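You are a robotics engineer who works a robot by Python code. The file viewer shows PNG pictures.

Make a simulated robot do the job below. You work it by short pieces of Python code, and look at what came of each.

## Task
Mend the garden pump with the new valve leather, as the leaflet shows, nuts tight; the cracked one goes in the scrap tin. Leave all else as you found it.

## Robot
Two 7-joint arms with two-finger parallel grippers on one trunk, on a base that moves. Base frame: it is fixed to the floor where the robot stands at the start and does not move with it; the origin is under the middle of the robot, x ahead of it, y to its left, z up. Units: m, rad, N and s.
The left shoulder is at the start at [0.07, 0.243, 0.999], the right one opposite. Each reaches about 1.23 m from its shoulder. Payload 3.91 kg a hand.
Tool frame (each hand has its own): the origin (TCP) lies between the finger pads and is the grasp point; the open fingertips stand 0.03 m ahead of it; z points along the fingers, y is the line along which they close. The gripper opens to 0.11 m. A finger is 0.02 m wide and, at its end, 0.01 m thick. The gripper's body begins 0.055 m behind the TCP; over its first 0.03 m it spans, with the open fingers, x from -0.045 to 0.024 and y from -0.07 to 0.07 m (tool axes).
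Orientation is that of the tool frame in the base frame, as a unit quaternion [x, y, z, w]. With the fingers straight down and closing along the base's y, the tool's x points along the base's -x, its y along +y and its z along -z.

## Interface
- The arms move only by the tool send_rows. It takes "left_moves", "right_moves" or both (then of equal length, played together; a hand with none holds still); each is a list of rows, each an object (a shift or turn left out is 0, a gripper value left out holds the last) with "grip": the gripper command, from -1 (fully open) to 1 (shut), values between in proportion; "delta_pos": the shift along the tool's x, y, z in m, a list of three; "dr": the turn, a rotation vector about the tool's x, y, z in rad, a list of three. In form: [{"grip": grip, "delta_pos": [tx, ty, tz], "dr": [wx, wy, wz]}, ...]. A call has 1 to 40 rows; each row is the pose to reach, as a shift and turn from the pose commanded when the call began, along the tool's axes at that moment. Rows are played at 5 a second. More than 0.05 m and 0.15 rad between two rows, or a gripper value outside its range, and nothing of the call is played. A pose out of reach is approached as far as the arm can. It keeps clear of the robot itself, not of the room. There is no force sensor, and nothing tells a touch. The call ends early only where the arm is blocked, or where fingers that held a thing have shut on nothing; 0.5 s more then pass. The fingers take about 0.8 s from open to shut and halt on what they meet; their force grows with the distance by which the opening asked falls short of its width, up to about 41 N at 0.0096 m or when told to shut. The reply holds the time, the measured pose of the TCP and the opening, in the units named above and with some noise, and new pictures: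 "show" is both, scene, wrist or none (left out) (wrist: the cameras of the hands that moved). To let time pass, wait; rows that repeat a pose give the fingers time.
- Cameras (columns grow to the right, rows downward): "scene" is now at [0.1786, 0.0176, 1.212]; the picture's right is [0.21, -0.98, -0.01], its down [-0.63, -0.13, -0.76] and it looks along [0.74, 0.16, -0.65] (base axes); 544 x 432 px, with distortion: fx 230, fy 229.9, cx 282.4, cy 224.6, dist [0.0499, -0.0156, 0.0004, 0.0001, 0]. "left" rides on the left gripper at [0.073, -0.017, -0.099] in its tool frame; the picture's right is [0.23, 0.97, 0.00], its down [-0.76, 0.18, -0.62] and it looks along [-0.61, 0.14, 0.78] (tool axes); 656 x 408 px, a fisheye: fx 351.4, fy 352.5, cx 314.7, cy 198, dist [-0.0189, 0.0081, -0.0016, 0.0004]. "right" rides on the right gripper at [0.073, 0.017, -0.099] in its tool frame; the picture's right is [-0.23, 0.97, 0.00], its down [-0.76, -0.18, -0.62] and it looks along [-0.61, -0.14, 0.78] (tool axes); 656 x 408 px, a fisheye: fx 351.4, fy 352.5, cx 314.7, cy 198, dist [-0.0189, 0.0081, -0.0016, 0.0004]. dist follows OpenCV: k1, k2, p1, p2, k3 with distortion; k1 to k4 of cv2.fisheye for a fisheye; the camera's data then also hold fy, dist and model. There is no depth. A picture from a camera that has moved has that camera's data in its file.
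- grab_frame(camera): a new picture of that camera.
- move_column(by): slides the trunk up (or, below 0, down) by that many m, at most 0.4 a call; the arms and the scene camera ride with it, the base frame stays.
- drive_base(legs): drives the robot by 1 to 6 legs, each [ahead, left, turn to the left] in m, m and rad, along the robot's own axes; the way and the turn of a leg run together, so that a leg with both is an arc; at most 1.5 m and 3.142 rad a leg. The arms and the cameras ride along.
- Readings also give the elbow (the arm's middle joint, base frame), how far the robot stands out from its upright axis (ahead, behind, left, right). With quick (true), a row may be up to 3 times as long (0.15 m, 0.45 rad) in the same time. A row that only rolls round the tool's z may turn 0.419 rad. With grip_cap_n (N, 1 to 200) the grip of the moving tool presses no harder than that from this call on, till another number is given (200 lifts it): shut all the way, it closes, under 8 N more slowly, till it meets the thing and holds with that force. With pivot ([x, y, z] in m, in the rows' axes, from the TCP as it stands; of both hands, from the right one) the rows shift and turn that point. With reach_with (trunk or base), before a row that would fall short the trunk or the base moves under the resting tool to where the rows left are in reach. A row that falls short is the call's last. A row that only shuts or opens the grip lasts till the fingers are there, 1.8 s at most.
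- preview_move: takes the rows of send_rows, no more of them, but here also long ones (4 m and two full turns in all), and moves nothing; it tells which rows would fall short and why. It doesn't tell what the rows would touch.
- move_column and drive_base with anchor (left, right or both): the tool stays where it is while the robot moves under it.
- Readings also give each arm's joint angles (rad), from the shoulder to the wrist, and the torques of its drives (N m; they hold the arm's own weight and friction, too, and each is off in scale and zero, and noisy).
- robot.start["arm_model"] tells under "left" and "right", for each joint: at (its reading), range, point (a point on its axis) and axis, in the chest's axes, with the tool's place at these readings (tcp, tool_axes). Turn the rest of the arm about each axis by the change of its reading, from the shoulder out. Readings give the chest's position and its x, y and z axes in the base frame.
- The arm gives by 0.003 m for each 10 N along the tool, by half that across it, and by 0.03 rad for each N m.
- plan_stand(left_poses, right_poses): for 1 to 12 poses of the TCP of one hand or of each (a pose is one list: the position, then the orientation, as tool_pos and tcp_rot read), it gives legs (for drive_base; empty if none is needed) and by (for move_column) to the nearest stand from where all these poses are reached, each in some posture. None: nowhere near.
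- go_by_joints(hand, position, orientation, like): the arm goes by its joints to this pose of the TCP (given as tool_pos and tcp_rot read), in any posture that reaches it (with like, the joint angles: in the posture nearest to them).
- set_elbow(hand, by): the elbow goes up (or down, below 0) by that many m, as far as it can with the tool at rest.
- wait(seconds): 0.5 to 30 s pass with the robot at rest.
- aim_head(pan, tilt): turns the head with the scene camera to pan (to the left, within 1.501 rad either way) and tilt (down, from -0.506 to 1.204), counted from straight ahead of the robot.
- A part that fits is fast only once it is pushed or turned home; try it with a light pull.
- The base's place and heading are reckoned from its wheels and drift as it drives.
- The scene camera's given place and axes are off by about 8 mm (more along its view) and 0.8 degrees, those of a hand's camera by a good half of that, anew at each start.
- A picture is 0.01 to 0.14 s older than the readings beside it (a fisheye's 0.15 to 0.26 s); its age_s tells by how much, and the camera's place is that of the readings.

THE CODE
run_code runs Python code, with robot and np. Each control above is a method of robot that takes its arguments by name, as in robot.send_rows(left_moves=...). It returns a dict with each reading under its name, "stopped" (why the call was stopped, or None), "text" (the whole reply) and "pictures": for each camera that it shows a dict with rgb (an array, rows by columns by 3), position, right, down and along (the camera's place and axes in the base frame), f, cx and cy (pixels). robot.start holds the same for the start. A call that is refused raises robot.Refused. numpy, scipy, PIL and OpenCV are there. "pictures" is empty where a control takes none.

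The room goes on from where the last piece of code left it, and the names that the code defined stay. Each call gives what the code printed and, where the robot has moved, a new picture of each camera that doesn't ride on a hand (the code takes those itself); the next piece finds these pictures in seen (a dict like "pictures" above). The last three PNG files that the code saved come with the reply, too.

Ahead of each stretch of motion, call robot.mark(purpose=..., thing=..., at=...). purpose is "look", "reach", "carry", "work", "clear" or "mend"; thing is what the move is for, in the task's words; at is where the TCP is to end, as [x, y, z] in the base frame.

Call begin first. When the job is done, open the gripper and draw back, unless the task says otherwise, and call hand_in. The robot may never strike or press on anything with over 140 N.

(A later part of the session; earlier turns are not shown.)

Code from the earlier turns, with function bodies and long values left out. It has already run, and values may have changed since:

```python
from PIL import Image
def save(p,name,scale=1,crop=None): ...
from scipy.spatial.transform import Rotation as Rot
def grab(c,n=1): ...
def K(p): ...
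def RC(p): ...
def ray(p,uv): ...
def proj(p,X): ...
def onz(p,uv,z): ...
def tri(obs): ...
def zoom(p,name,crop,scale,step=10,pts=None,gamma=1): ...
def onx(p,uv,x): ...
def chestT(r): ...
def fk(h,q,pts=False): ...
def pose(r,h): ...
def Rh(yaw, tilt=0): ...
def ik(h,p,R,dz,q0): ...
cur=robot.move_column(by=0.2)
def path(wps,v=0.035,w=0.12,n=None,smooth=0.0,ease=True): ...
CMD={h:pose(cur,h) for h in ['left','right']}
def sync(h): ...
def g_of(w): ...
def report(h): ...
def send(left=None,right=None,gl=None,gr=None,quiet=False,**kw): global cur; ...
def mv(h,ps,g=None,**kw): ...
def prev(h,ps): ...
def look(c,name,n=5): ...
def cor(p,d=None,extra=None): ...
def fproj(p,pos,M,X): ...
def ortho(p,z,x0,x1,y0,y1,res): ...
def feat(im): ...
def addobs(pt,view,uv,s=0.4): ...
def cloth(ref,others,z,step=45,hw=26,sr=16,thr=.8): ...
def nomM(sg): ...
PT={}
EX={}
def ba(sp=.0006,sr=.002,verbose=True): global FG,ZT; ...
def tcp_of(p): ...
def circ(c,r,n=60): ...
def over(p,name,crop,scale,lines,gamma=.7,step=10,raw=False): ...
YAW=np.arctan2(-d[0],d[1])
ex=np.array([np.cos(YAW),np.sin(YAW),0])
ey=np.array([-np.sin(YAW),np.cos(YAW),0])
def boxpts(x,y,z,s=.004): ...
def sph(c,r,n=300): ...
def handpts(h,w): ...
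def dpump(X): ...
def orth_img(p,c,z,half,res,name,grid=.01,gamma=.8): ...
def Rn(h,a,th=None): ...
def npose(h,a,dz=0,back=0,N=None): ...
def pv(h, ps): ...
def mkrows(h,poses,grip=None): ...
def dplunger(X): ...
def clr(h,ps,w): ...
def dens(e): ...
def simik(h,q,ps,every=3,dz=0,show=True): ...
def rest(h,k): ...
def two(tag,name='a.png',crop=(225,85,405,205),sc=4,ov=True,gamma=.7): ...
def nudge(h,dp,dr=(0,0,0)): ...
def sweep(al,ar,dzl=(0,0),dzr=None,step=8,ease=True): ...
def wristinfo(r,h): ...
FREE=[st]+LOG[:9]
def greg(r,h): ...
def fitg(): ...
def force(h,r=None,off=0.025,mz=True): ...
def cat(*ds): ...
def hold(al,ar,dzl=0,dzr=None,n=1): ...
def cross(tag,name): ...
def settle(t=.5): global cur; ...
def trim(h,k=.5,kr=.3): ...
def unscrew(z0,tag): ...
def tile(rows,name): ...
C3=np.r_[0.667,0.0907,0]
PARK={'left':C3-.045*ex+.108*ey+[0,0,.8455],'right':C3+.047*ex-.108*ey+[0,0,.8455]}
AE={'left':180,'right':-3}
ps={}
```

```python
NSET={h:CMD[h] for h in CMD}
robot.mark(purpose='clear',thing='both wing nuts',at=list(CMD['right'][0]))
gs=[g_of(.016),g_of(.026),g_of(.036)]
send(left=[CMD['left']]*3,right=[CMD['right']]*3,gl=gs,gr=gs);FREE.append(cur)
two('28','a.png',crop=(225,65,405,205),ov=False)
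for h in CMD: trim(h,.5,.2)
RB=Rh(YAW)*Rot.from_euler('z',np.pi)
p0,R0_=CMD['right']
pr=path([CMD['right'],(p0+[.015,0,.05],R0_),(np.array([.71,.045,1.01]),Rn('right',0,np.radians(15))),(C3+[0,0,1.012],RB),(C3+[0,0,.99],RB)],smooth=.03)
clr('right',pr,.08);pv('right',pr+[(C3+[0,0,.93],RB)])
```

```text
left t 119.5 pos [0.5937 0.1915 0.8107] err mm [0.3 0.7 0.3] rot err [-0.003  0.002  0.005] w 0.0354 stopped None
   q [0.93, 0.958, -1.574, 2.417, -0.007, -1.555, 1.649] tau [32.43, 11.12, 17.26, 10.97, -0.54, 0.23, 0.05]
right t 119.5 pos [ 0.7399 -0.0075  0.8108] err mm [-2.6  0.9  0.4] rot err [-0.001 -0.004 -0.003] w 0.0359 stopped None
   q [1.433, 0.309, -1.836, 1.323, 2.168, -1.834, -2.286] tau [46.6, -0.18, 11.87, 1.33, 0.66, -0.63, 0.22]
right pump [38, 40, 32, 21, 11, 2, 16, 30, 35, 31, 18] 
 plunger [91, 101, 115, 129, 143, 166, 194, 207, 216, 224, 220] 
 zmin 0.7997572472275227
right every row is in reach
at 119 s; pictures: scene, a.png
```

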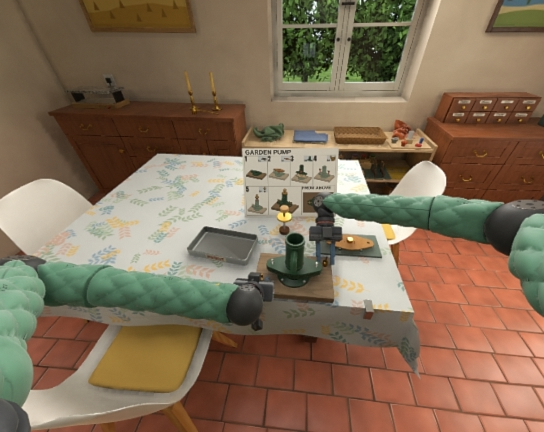

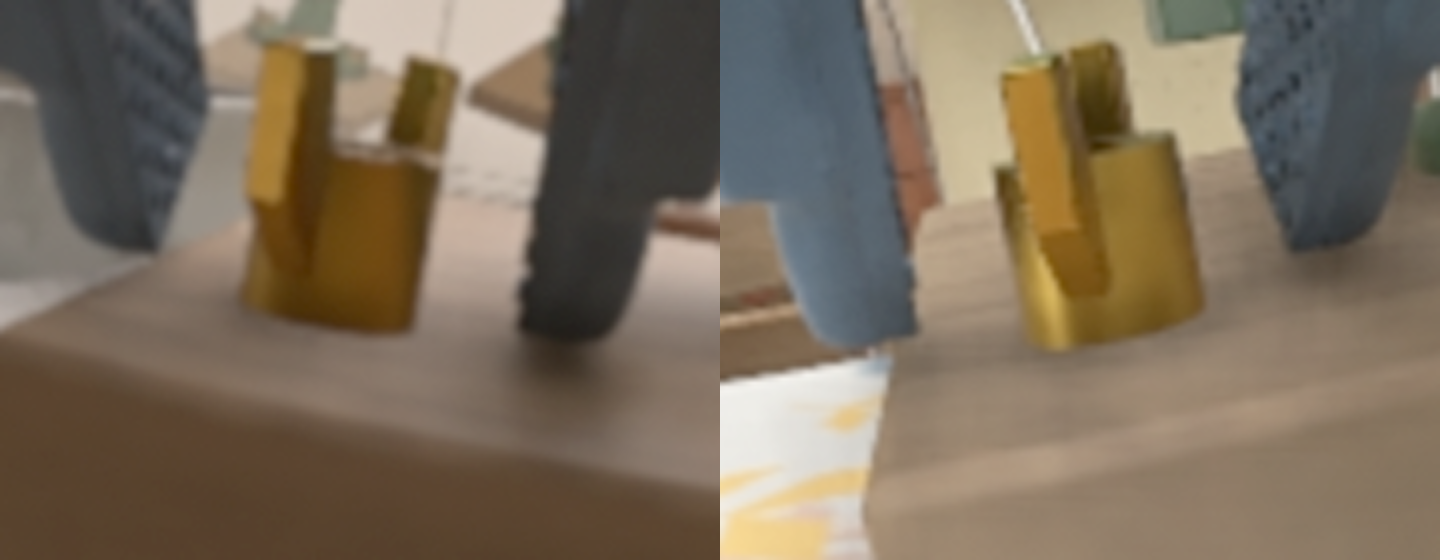

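```python
pr=path([CMD['right'],(p0+[.015,0,.05],R0_),(np.array([.725,.025,1.005]),Rn('right',0,np.radians(15))),(C3+[0,0,1.015],RB),(C3+[0,0,.985],RB)],smooth=.03)
clr('right',pr,.08)
robot.mark(purpose='reach',thing='pump barrel',at=list(C3+[0,0,.93]))
mv('right',pr,np.r_[[g_of(.036)]*3,np.linspace(g_of(.036),g_of(.082),len(pr)-3)]);FREE.append(cur)
look('right','R29');look('left','L29')
STUD={'left':np.r_[PT['nutL'][:2],.8445],'right':np.r_[PT['nutR'][:2],.8445]}
over(R29,'a.png',(170,0,470,230),4,[circ(C3+[0,0,.945],.028),circ(C3+[0,0,.945],.0235)]+[circ(s,.003) for s in STUD.values()],step=20)
save(L29,'l.png',2);Image.open('l.png').rotate(180).save('l.png')
```

```text
right pump [38, 41, 36, 29, 22, 16, 23, 32, 35, 28, 14] 
 plunger [91, 102, 119, 136, 153, 177, 195, 204, 215, 224, 218] 
 zmin 0.8004166037175207
right t 122.8 pos [0.6677 0.0897 0.9837] err mm [ 0.7 -1.  -1.3] rot err [-0.002  0.002 -0.002] w 0.0817 stopped None
   q [1.763, 0.361, -1.794, 1.932, 1.662, -1.363, -1.71] tau [41.68, 0.06, 11.42, -1.73, -0.07, 0.03, 0.33]
at 123 s; pictures: scene, a.png, l.png
```

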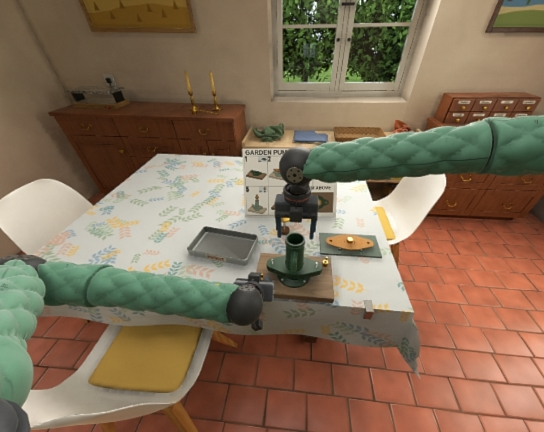

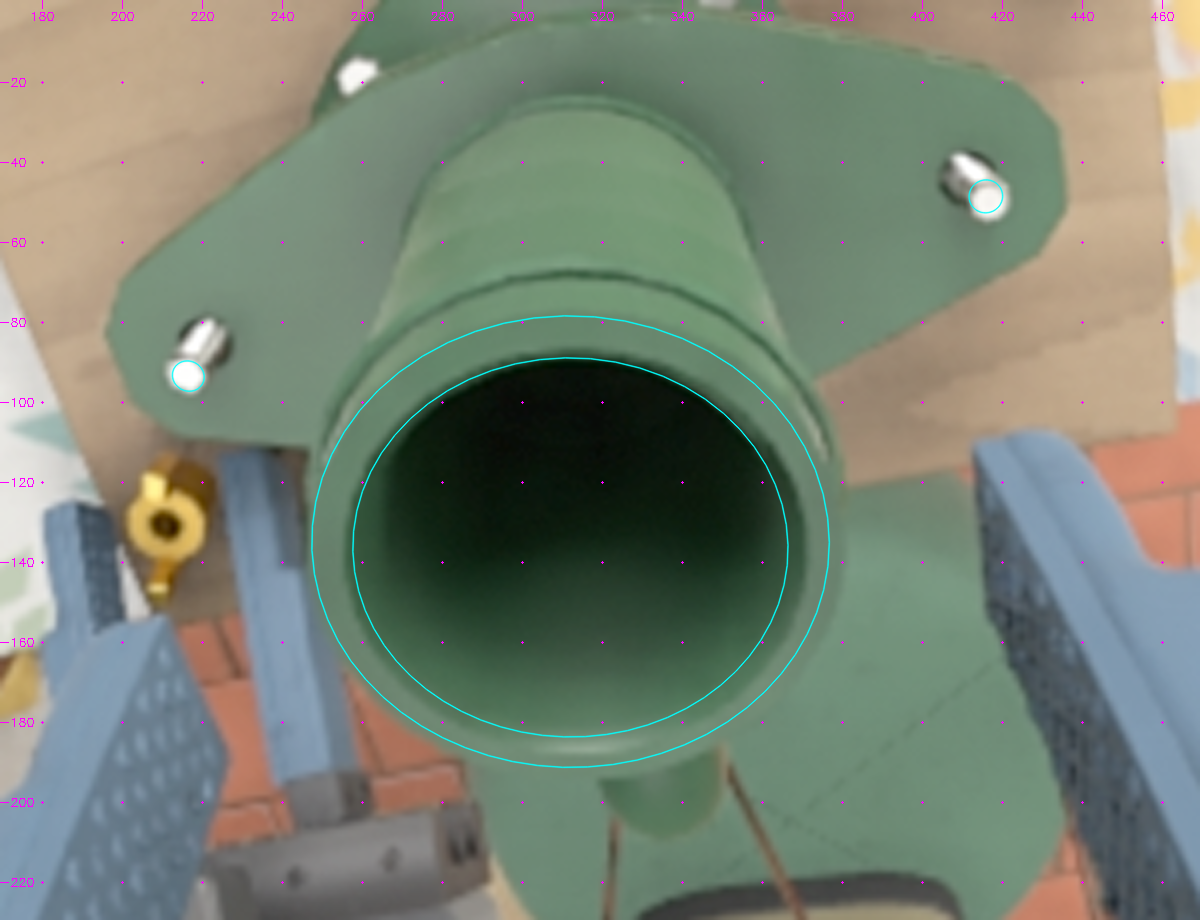

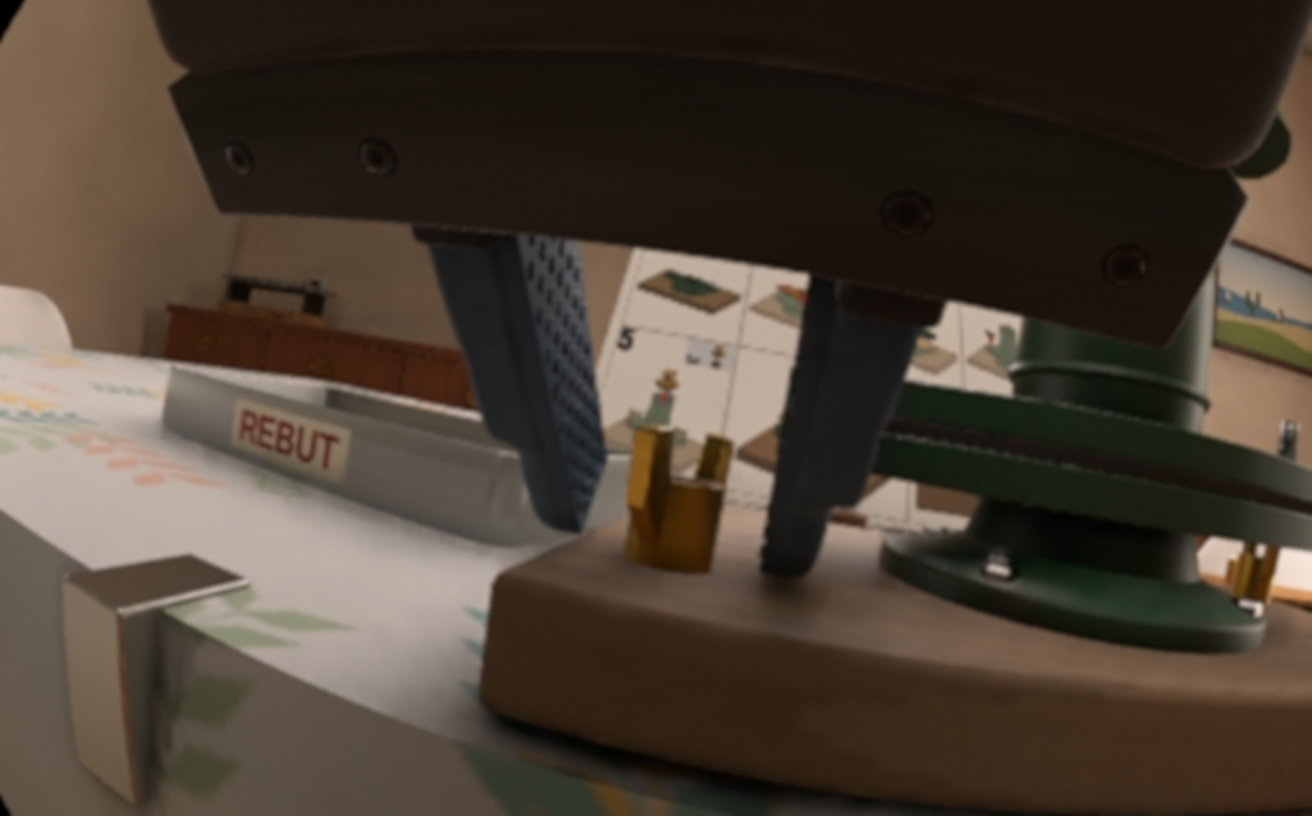

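```python
trim('right',.4,.2)
GB=C3+[0,-.0003,.93]
mv('right',path([CMD['right'],(GB,RB)],v=.02),g_of(.075),quiet=True)
mv('right',[(GB,RB)],1);print(force('right'))
look('right','R30');BAR0=cur
robot.mark(purpose='carry',thing='pump barrel, lifted off and held aside',at=[0.67,-0.19,0.98])
mv('right',[(GB+[0,0,z],RB) for z in(.003,.009,.017,.026,.036,.045)],1);print(force('right'))
look('right','R31');look('left','L31');look('scene','S31')
over(R30,'t1.png',(130,0,510,200),3.5,[circ(s,.003) for s in STUD.values()],step=20)
over(R31,'t2.png',(130,0,510,200),3.5,[circ(s,.003) for s in STUD.values()],step=20)
tile([['t1.png'],['t2.png']],'a.png')
save(L31,'l.png',2);Image.open('l.png').rotate(180).save('l.png')
zoom(S31,'b.png',(240,210,350,310),8,0)
```

```text
right t 125.1 pos [0.6675 0.0892 0.9299] err mm [ 0.5 -1.2 -0.1] rot err [-0.     0.002 -0.002] w 0.0576 stopped None
   q [1.707, 0.353, -1.84, 1.925, 1.587, -1.318, -1.7] tau [41.65, 1.14, 12.48, -1.63, -0.38, 0.13, 0.13]
[ 1.41  0.81 -1.57  0.12]
right t 126.8 pos [0.6692 0.0898 0.9756] err mm [ 2.2 -0.6  0.6] rot err [-0.     0.002 -0.002] w 0.0576 stopped None
   q [1.756, 0.361, -1.803, 1.934, 1.648, -1.354, -1.709] tau [47.22, 0.55, 17.05, -1.32, -0.09, -0.07, 0.23]
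[ 0.05 -0.01  8.54  0.02]
at 127 s; pictures: scene, a.png, l.png, b.png
```

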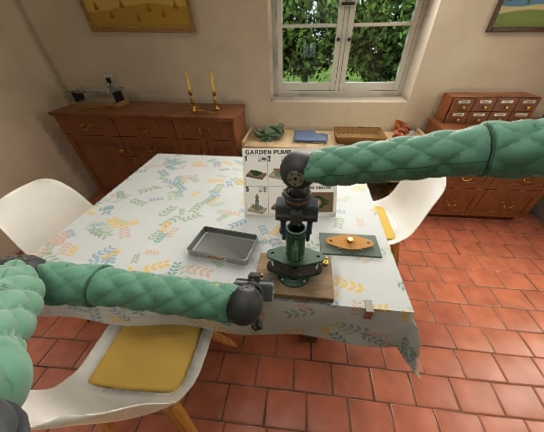

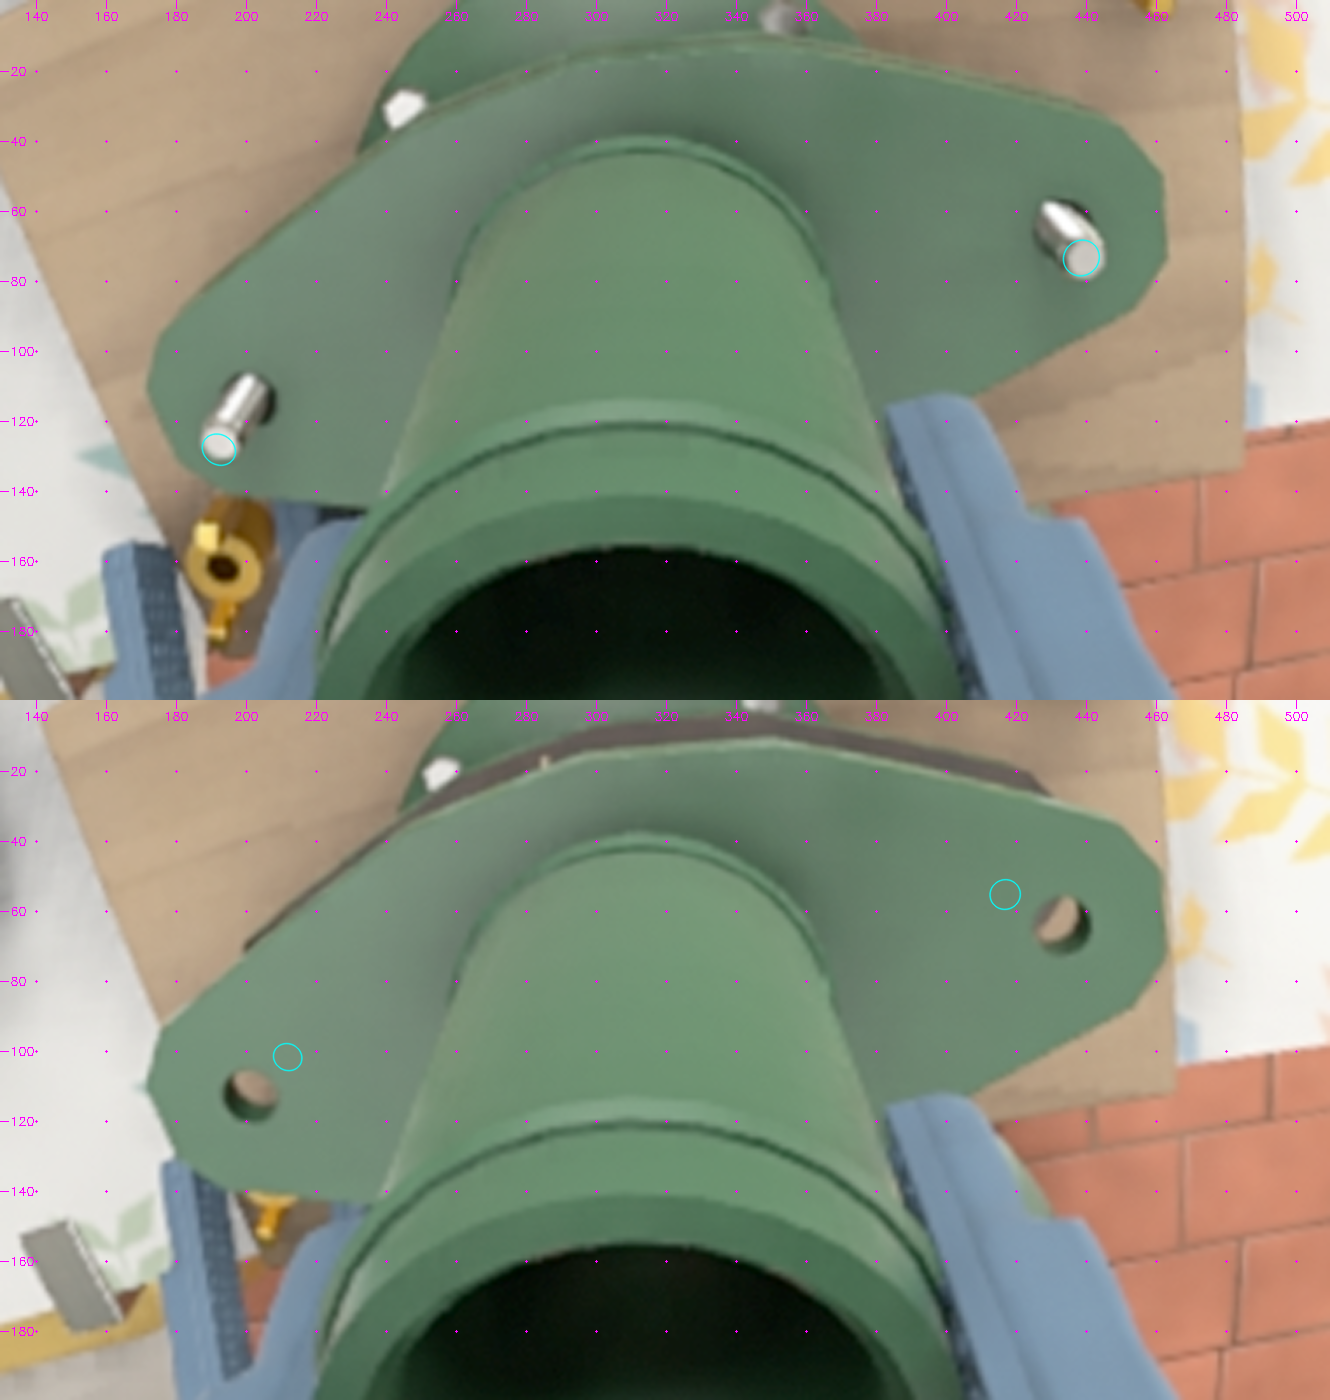

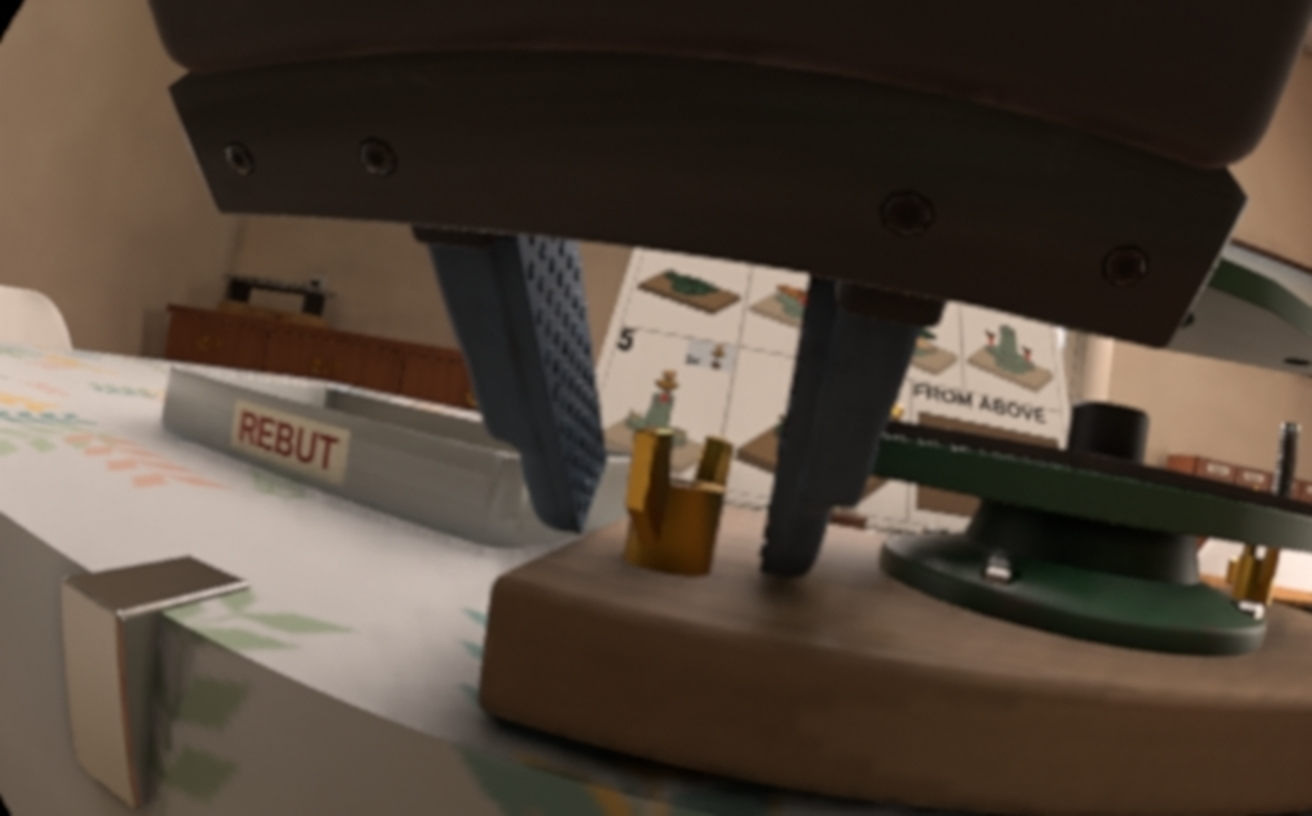

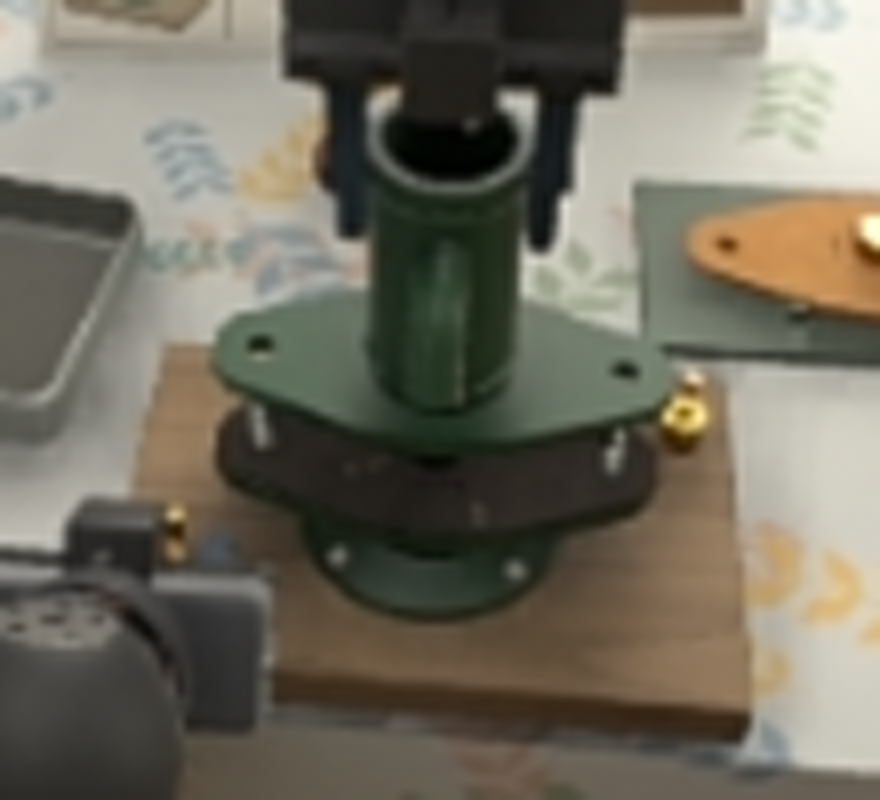

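```python
BARUP=CMD['right'];BARUP_cur=cur
RS=Rh(YAW)
p0,R0_=CMD['left']
pl=path([CMD['left'],(p0+[-.012,0,.05],R0_),(np.array([.615,.165,.915]),Rn('left',180,np.radians(22))),(C3+[0,0,.915],RS),(C3+[0,0,.88],RS)],smooth=.03,v=.03,w=.1)
HOLD=np.array([0.69,-0.20,0.985])
pr=path([CMD['right'],(HOLD,RB)],n=len(pl)-1)+[(HOLD,RB)]
HP=np.vstack(handpts('left',.04))
print([int(1000*dpump(a[0]+a[1].apply(HP)-(b[0]-GB)).min()) for a,b in zip(pl,pr)])
print(robot.preview_move(left_moves=mkrows('left',pl),right_moves=mkrows('right',pr))['text'])
robot.mark(purpose='reach',thing='cracked valve leather',at=list(C3+[0,0,.853]))
send(left=pl,right=pr,gl=g_of(.036),gr=1)
look('left','L32');look('right','R32')
over(L32,'a.png',(100,20,530,260),3,[circ(s,.003) for s in STUD.values()]+[circ(C3+[0,0,.8355],.011),circ(C3+[0,0,.8205],.011)],step=20,gamma=.6)
save(R32,'r.png',2)
over(L31,'b.png',(0,130,140,220),8,[circ(s,.003) for s in STUD.values()]+[circ(C3+[0,0,.8355],.011),circ(C3+[0,0,.8205],.011)],step=20,gamma=.6)
```

```text
[64, 84, 104, 118, 133, 150, 168, 181, 191, 198, 205, 205, 205]
every row is in reach
left t 130.4 pos [0.6663 0.0917 0.8826] err mm [-0.7  1.   2.6] rot err [ 0.004 -0.004  0.   ] w 0.0354 stopped None
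   q [1.147, 0.698, -1.304, 2.077, 1.248, -1.703, 1.428] tau [47.45, 3.52, 20.01, 7.23, -0.05, 0.1, -0.21]
right t 130.4 pos [ 0.6898 -0.2004  0.9857] err mm [-0.2 -0.4  0.7] rot err [ 0.002  0.    -0.002] w 0.0576 stopped None
   q [1.798, 0.89, -1.855, 2.096, 1.613, -1.395, -2.07] tau [41.82, -5.1, 15.75, -1.3, -0.07, -0.03, 0.22]
at 130 s; pictures: scene, a.png, r.png, b.png
```

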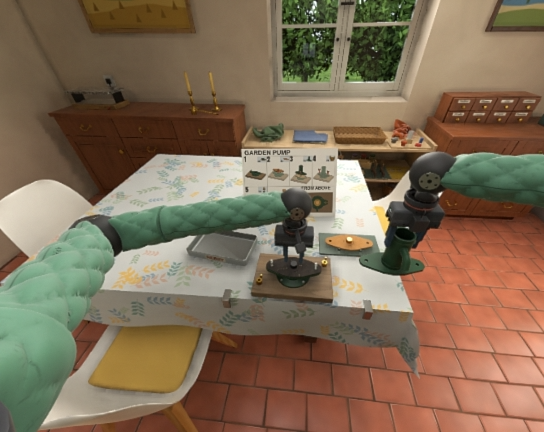

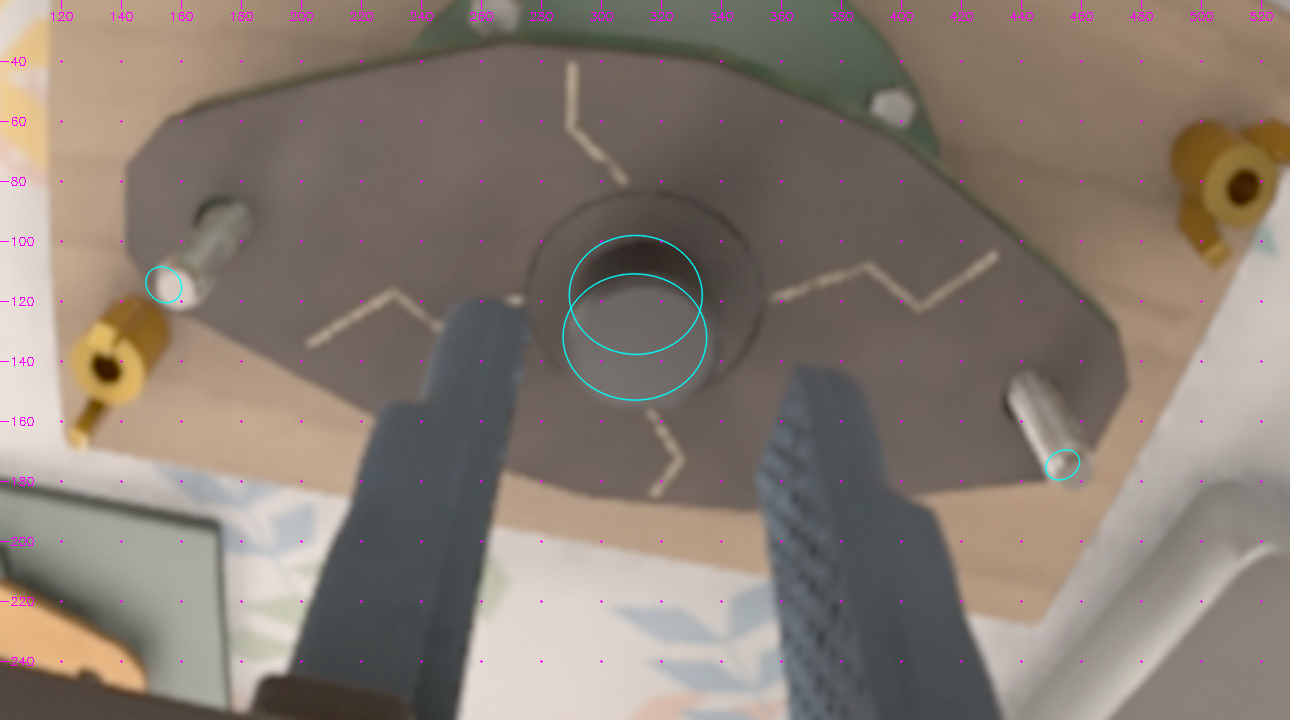

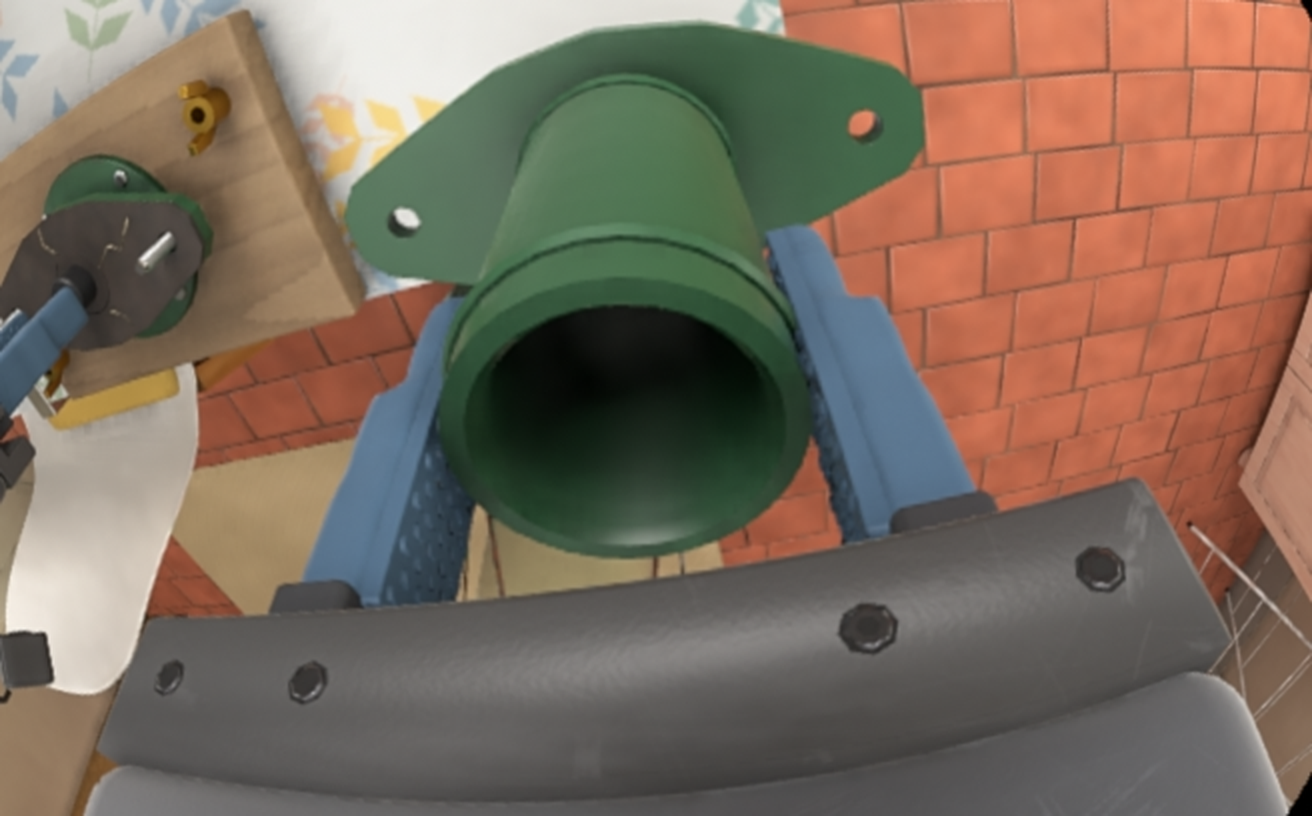

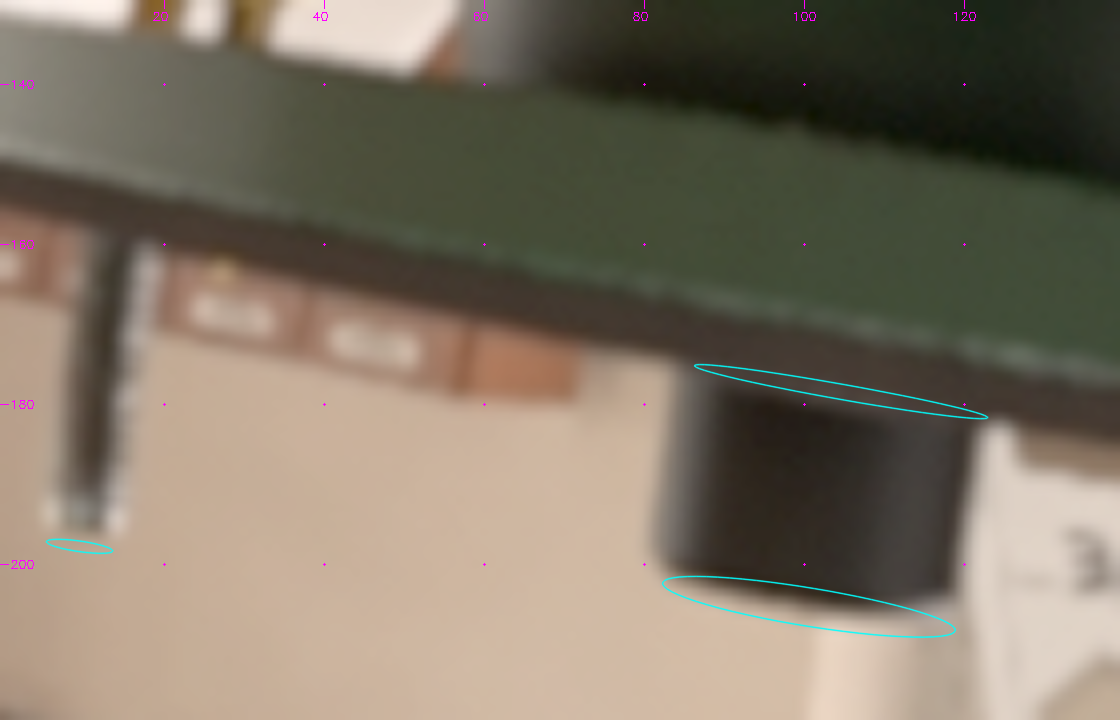

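```python
trim('left',.4,.3)
GL=C3+[0,.0005,.8525]
mv('left',[(GL+[0,0,z],RS) for z in(.017,.006,0)],g_of(.034),quiet=True)
mv('left',[(GL,RS)],1);print(force('left'))
look('left','L33');OLD0=cur
robot.mark(purpose='carry',thing='cracked valve leather, to the scrap tin',at=[0.757,0.381,0.794])
mv('left',[(GL+[0,0,z],RS) for z in(.003,.009,.017,.026,.036,.045)],1);print(force('left'))
look('left','L34')
over(L33,'t1.png',(90,20,530,230),3,[circ(s,.003) for s in STUD.values()],step=20,gamma=.6)
over(L34,'t2.png',(90,20,530,230),3,[circ(s,.003) for s in STUD.values()],step=20,gamma=.6)
tile([['t1.png'],['t2.png']],'a.png')
orth_img(cor(L5,extra=EX['L5']),(.757,.38),0.786,(.1,.15),.00025,'b.png',grid=.02)
```

```text
left t 131.9 pos [0.6673 0.0903 0.8518] err mm [ 0.3 -0.9 -0.7] rot err [ 0.004 -0.004  0.   ] w 0.0228 stopped None
   q [1.114, 0.695, -1.323, 2.058, 1.206, -1.676, 1.414] tau [44.27, 4.03, 21.9, 6.84, 0.24, 0.34, -0.12]
[ 0.23 -1.   -1.03  0.1 ]
left t 133.5 pos [0.6668 0.0891 0.897 ] err mm [-0.2 -2.1 -0.5] rot err [ 0.004 -0.002  0.   ] w 0.0228 stopped None
   q [1.169, 0.695, -1.297, 2.082, 1.274, -1.717, 1.435] tau [47.47, 3.38, 21.92, 6.05, -0.09, -0.02, -0.03]
[1.14 0.79 0.29 0.19]
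at 133 s; pictures: scene, a.png, b.png
```

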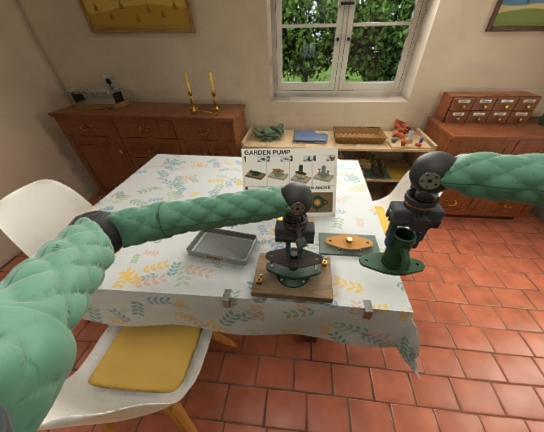

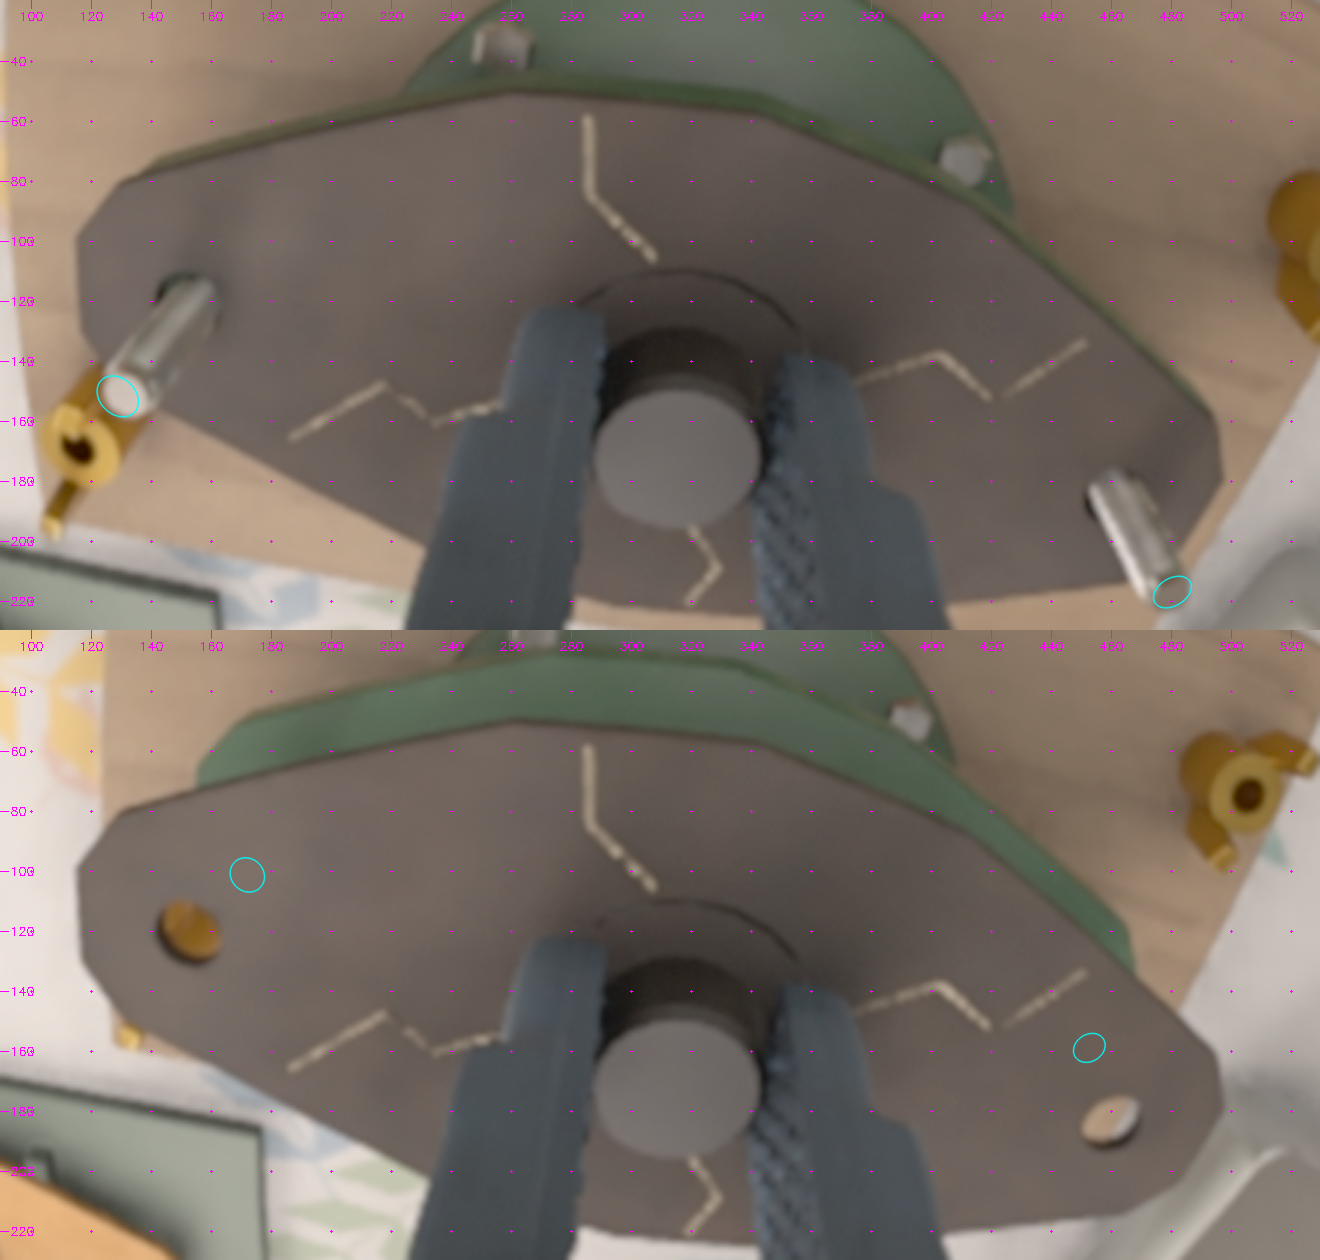

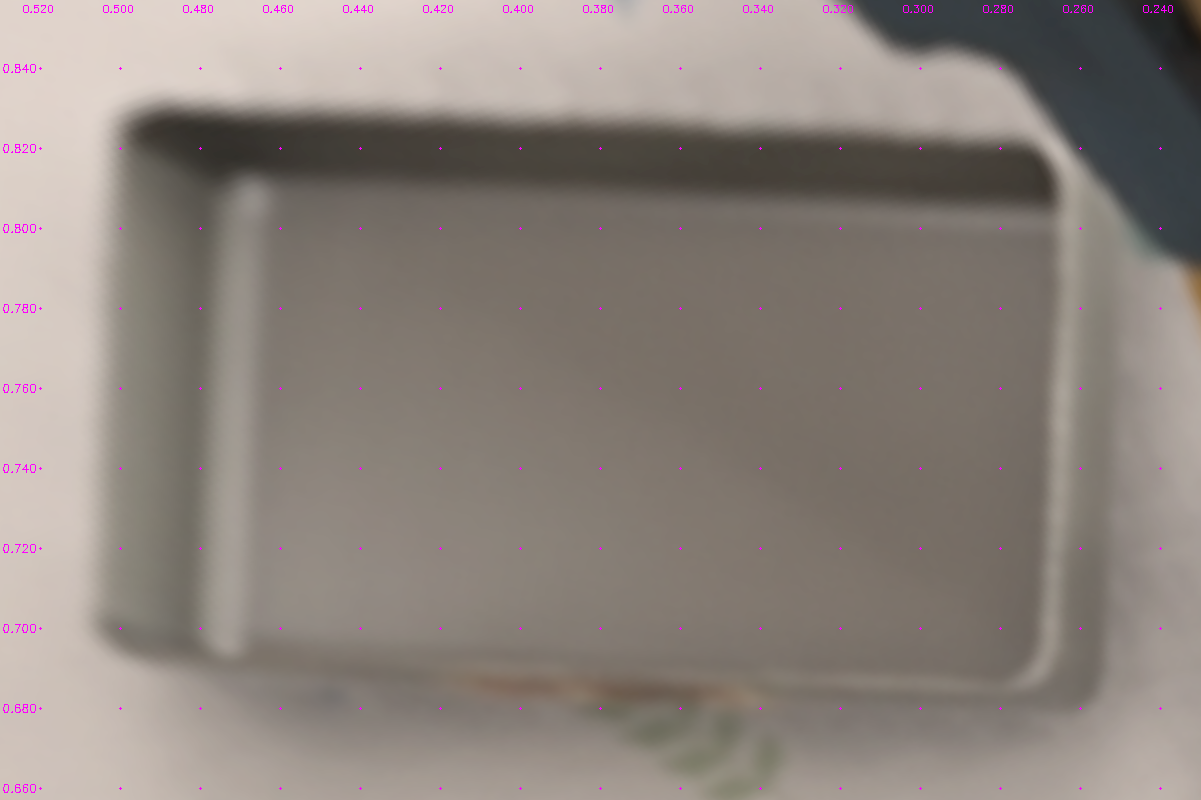

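```python
RT=Rh(np.radians(-2));TIN=np.array([0.757,0.384,0.794])
pl=path([CMD['left'],(np.array([.725,.285,.90]),Rh(np.radians(1))),(TIN+[0,0,.075],RT),(TIN+[0,0,.008],RT)],smooth=.035)
mv('left',pl+[(TIN+[0,0,.003],RT),(TIN,RT)],1);print(force('left'))
look('left','L35');look('right','R35');look('scene','S35')
save(L35,'l.png',1.5)
zoom(R15,'t1.png',(60,70,260,170),5,0);Image.open('t1.png').rotate(180).save('b.png');import os;os.remove('t1.png')
over(R35,'a.png',(0,40,160,200),6,[circ(s,.003) for s in STUD.values()],step=20)
```

```text
left t 136.5 pos [0.7576 0.3834 0.7931] err mm [ 0.6 -0.6 -0.9] rot err [ 0.     0.002 -0.003] w 0.0228 stopped None
   q [1.065, 1.045, -1.29, 1.813, 1.269, -1.454, 0.712] tau [41.8, 14.24, 24.81, 7.08, 0.24, 0.28, -0.16]
[ 0.68 -0.98  1.22  0.06]
at 137 s; pictures: scene, l.png, b.png, a.png
```

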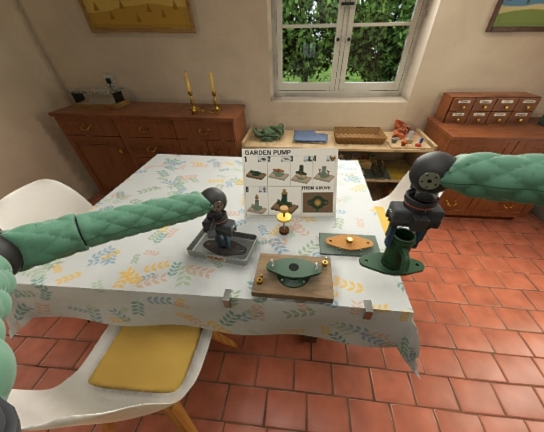

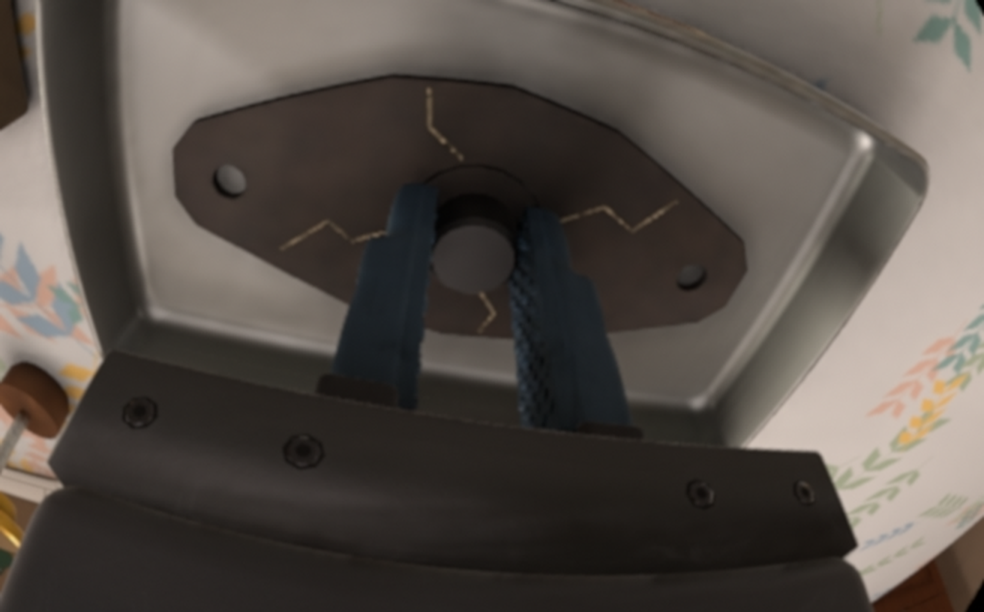

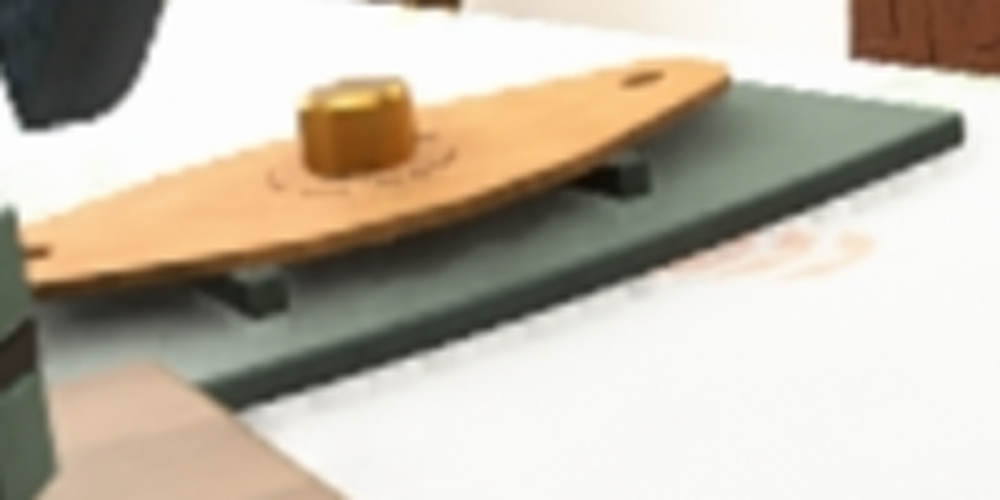

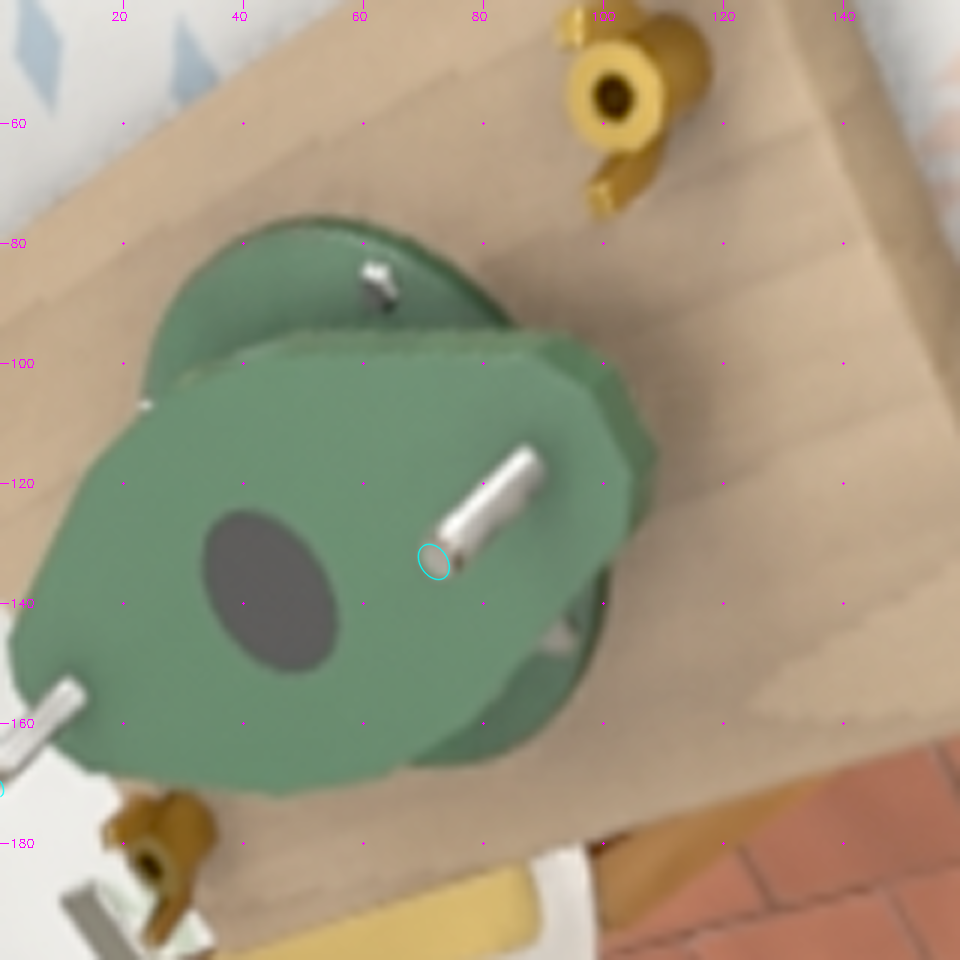

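```python
robot.mark(purpose='clear',thing='cracked valve leather',at=list(TIN+[0,0,.08]))
mv('left',[CMD['left']],g_of(.036),quiet=True);look('left','L36')
d=PT['holeL']-PT['holeR'];YN=np.arctan2(-d[0],d[1]);print(np.degrees(YN))
NL=np.r_[((PT['holeL']+PT['holeR'])/2)[:2],0.8055];RN=Rh(YN)
pl=path([CMD['left'],(TIN+[0,-.01,.085],RT),(np.array([.785,.11,.935]),Rh(.04)),(NL+[-.005,.01,.105],RN),(NL+[0,0,.03],RN)],smooth=.045)
HP=np.vstack(handpts('left',.04))
print([int(1000*dpump(a[0]+a[1].apply(HP)-(HOLD-GB)).min()) for a in pl]);print([int(1000*dplunger(a[0]+a[1].apply(HP)).min()) for a in pl])
r=robot.preview_move(left_moves=mkrows('left',pl+[(NL,RN)]));print(r['text'])
assert 'every row' in r['text']
robot.mark(purpose='reach',thing='new valve leather',at=list(NL))
mv('left',pl,g_of(.036));FREE.append(cur)
settle();report('left')
look('left','L37')
over(L37,'a.png',(100,20,530,230),3,[circ(PT[n],.005) for n in('holeL','holeR')]+[circ(PT['wt'],.0115)],step=20,gamma=.8)
save(L36,'l.png',1.2)
```

```text
6.659517481120019
[498, 493, 475, 445, 411, 378, 345, 313, 280, 249, 219, 189, 159, 132, 108, 89, 80, 78, 77]
[152, 156, 151, 131, 112, 100, 91, 87, 88, 85, 87, 95, 110, 129, 152, 175, 187, 184, 181]
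every row is in reach
left t 141.4 pos [ 0.8701 -0.1004  0.8335] err mm [ 0.  -2.9 -2. ] rot err [ 0.004  0.    -0.004] w 0.0356 stopped None
   q [1.237, 0.232, -1.36, 1.379, 1.197, -1.62, 1.211] tau [60.08, -3.1, 22.11, 8.74, 0.09, 0.35, -0.39]
left t 141.9 pos [ 0.8693 -0.0981  0.8334] err mm [-0.8 -0.6 -2.1] rot err [ 0.004  0.    -0.004] w 0.0356 stopped None
   q [1.237, 0.232, -1.358, 1.377, 1.197, -1.618, 1.211] tau [59.58, -3.29, 21.01, 8.11, 0.25, -0.07, -0.23]
at 142 s; pictures: scene, a.png, l.png
```

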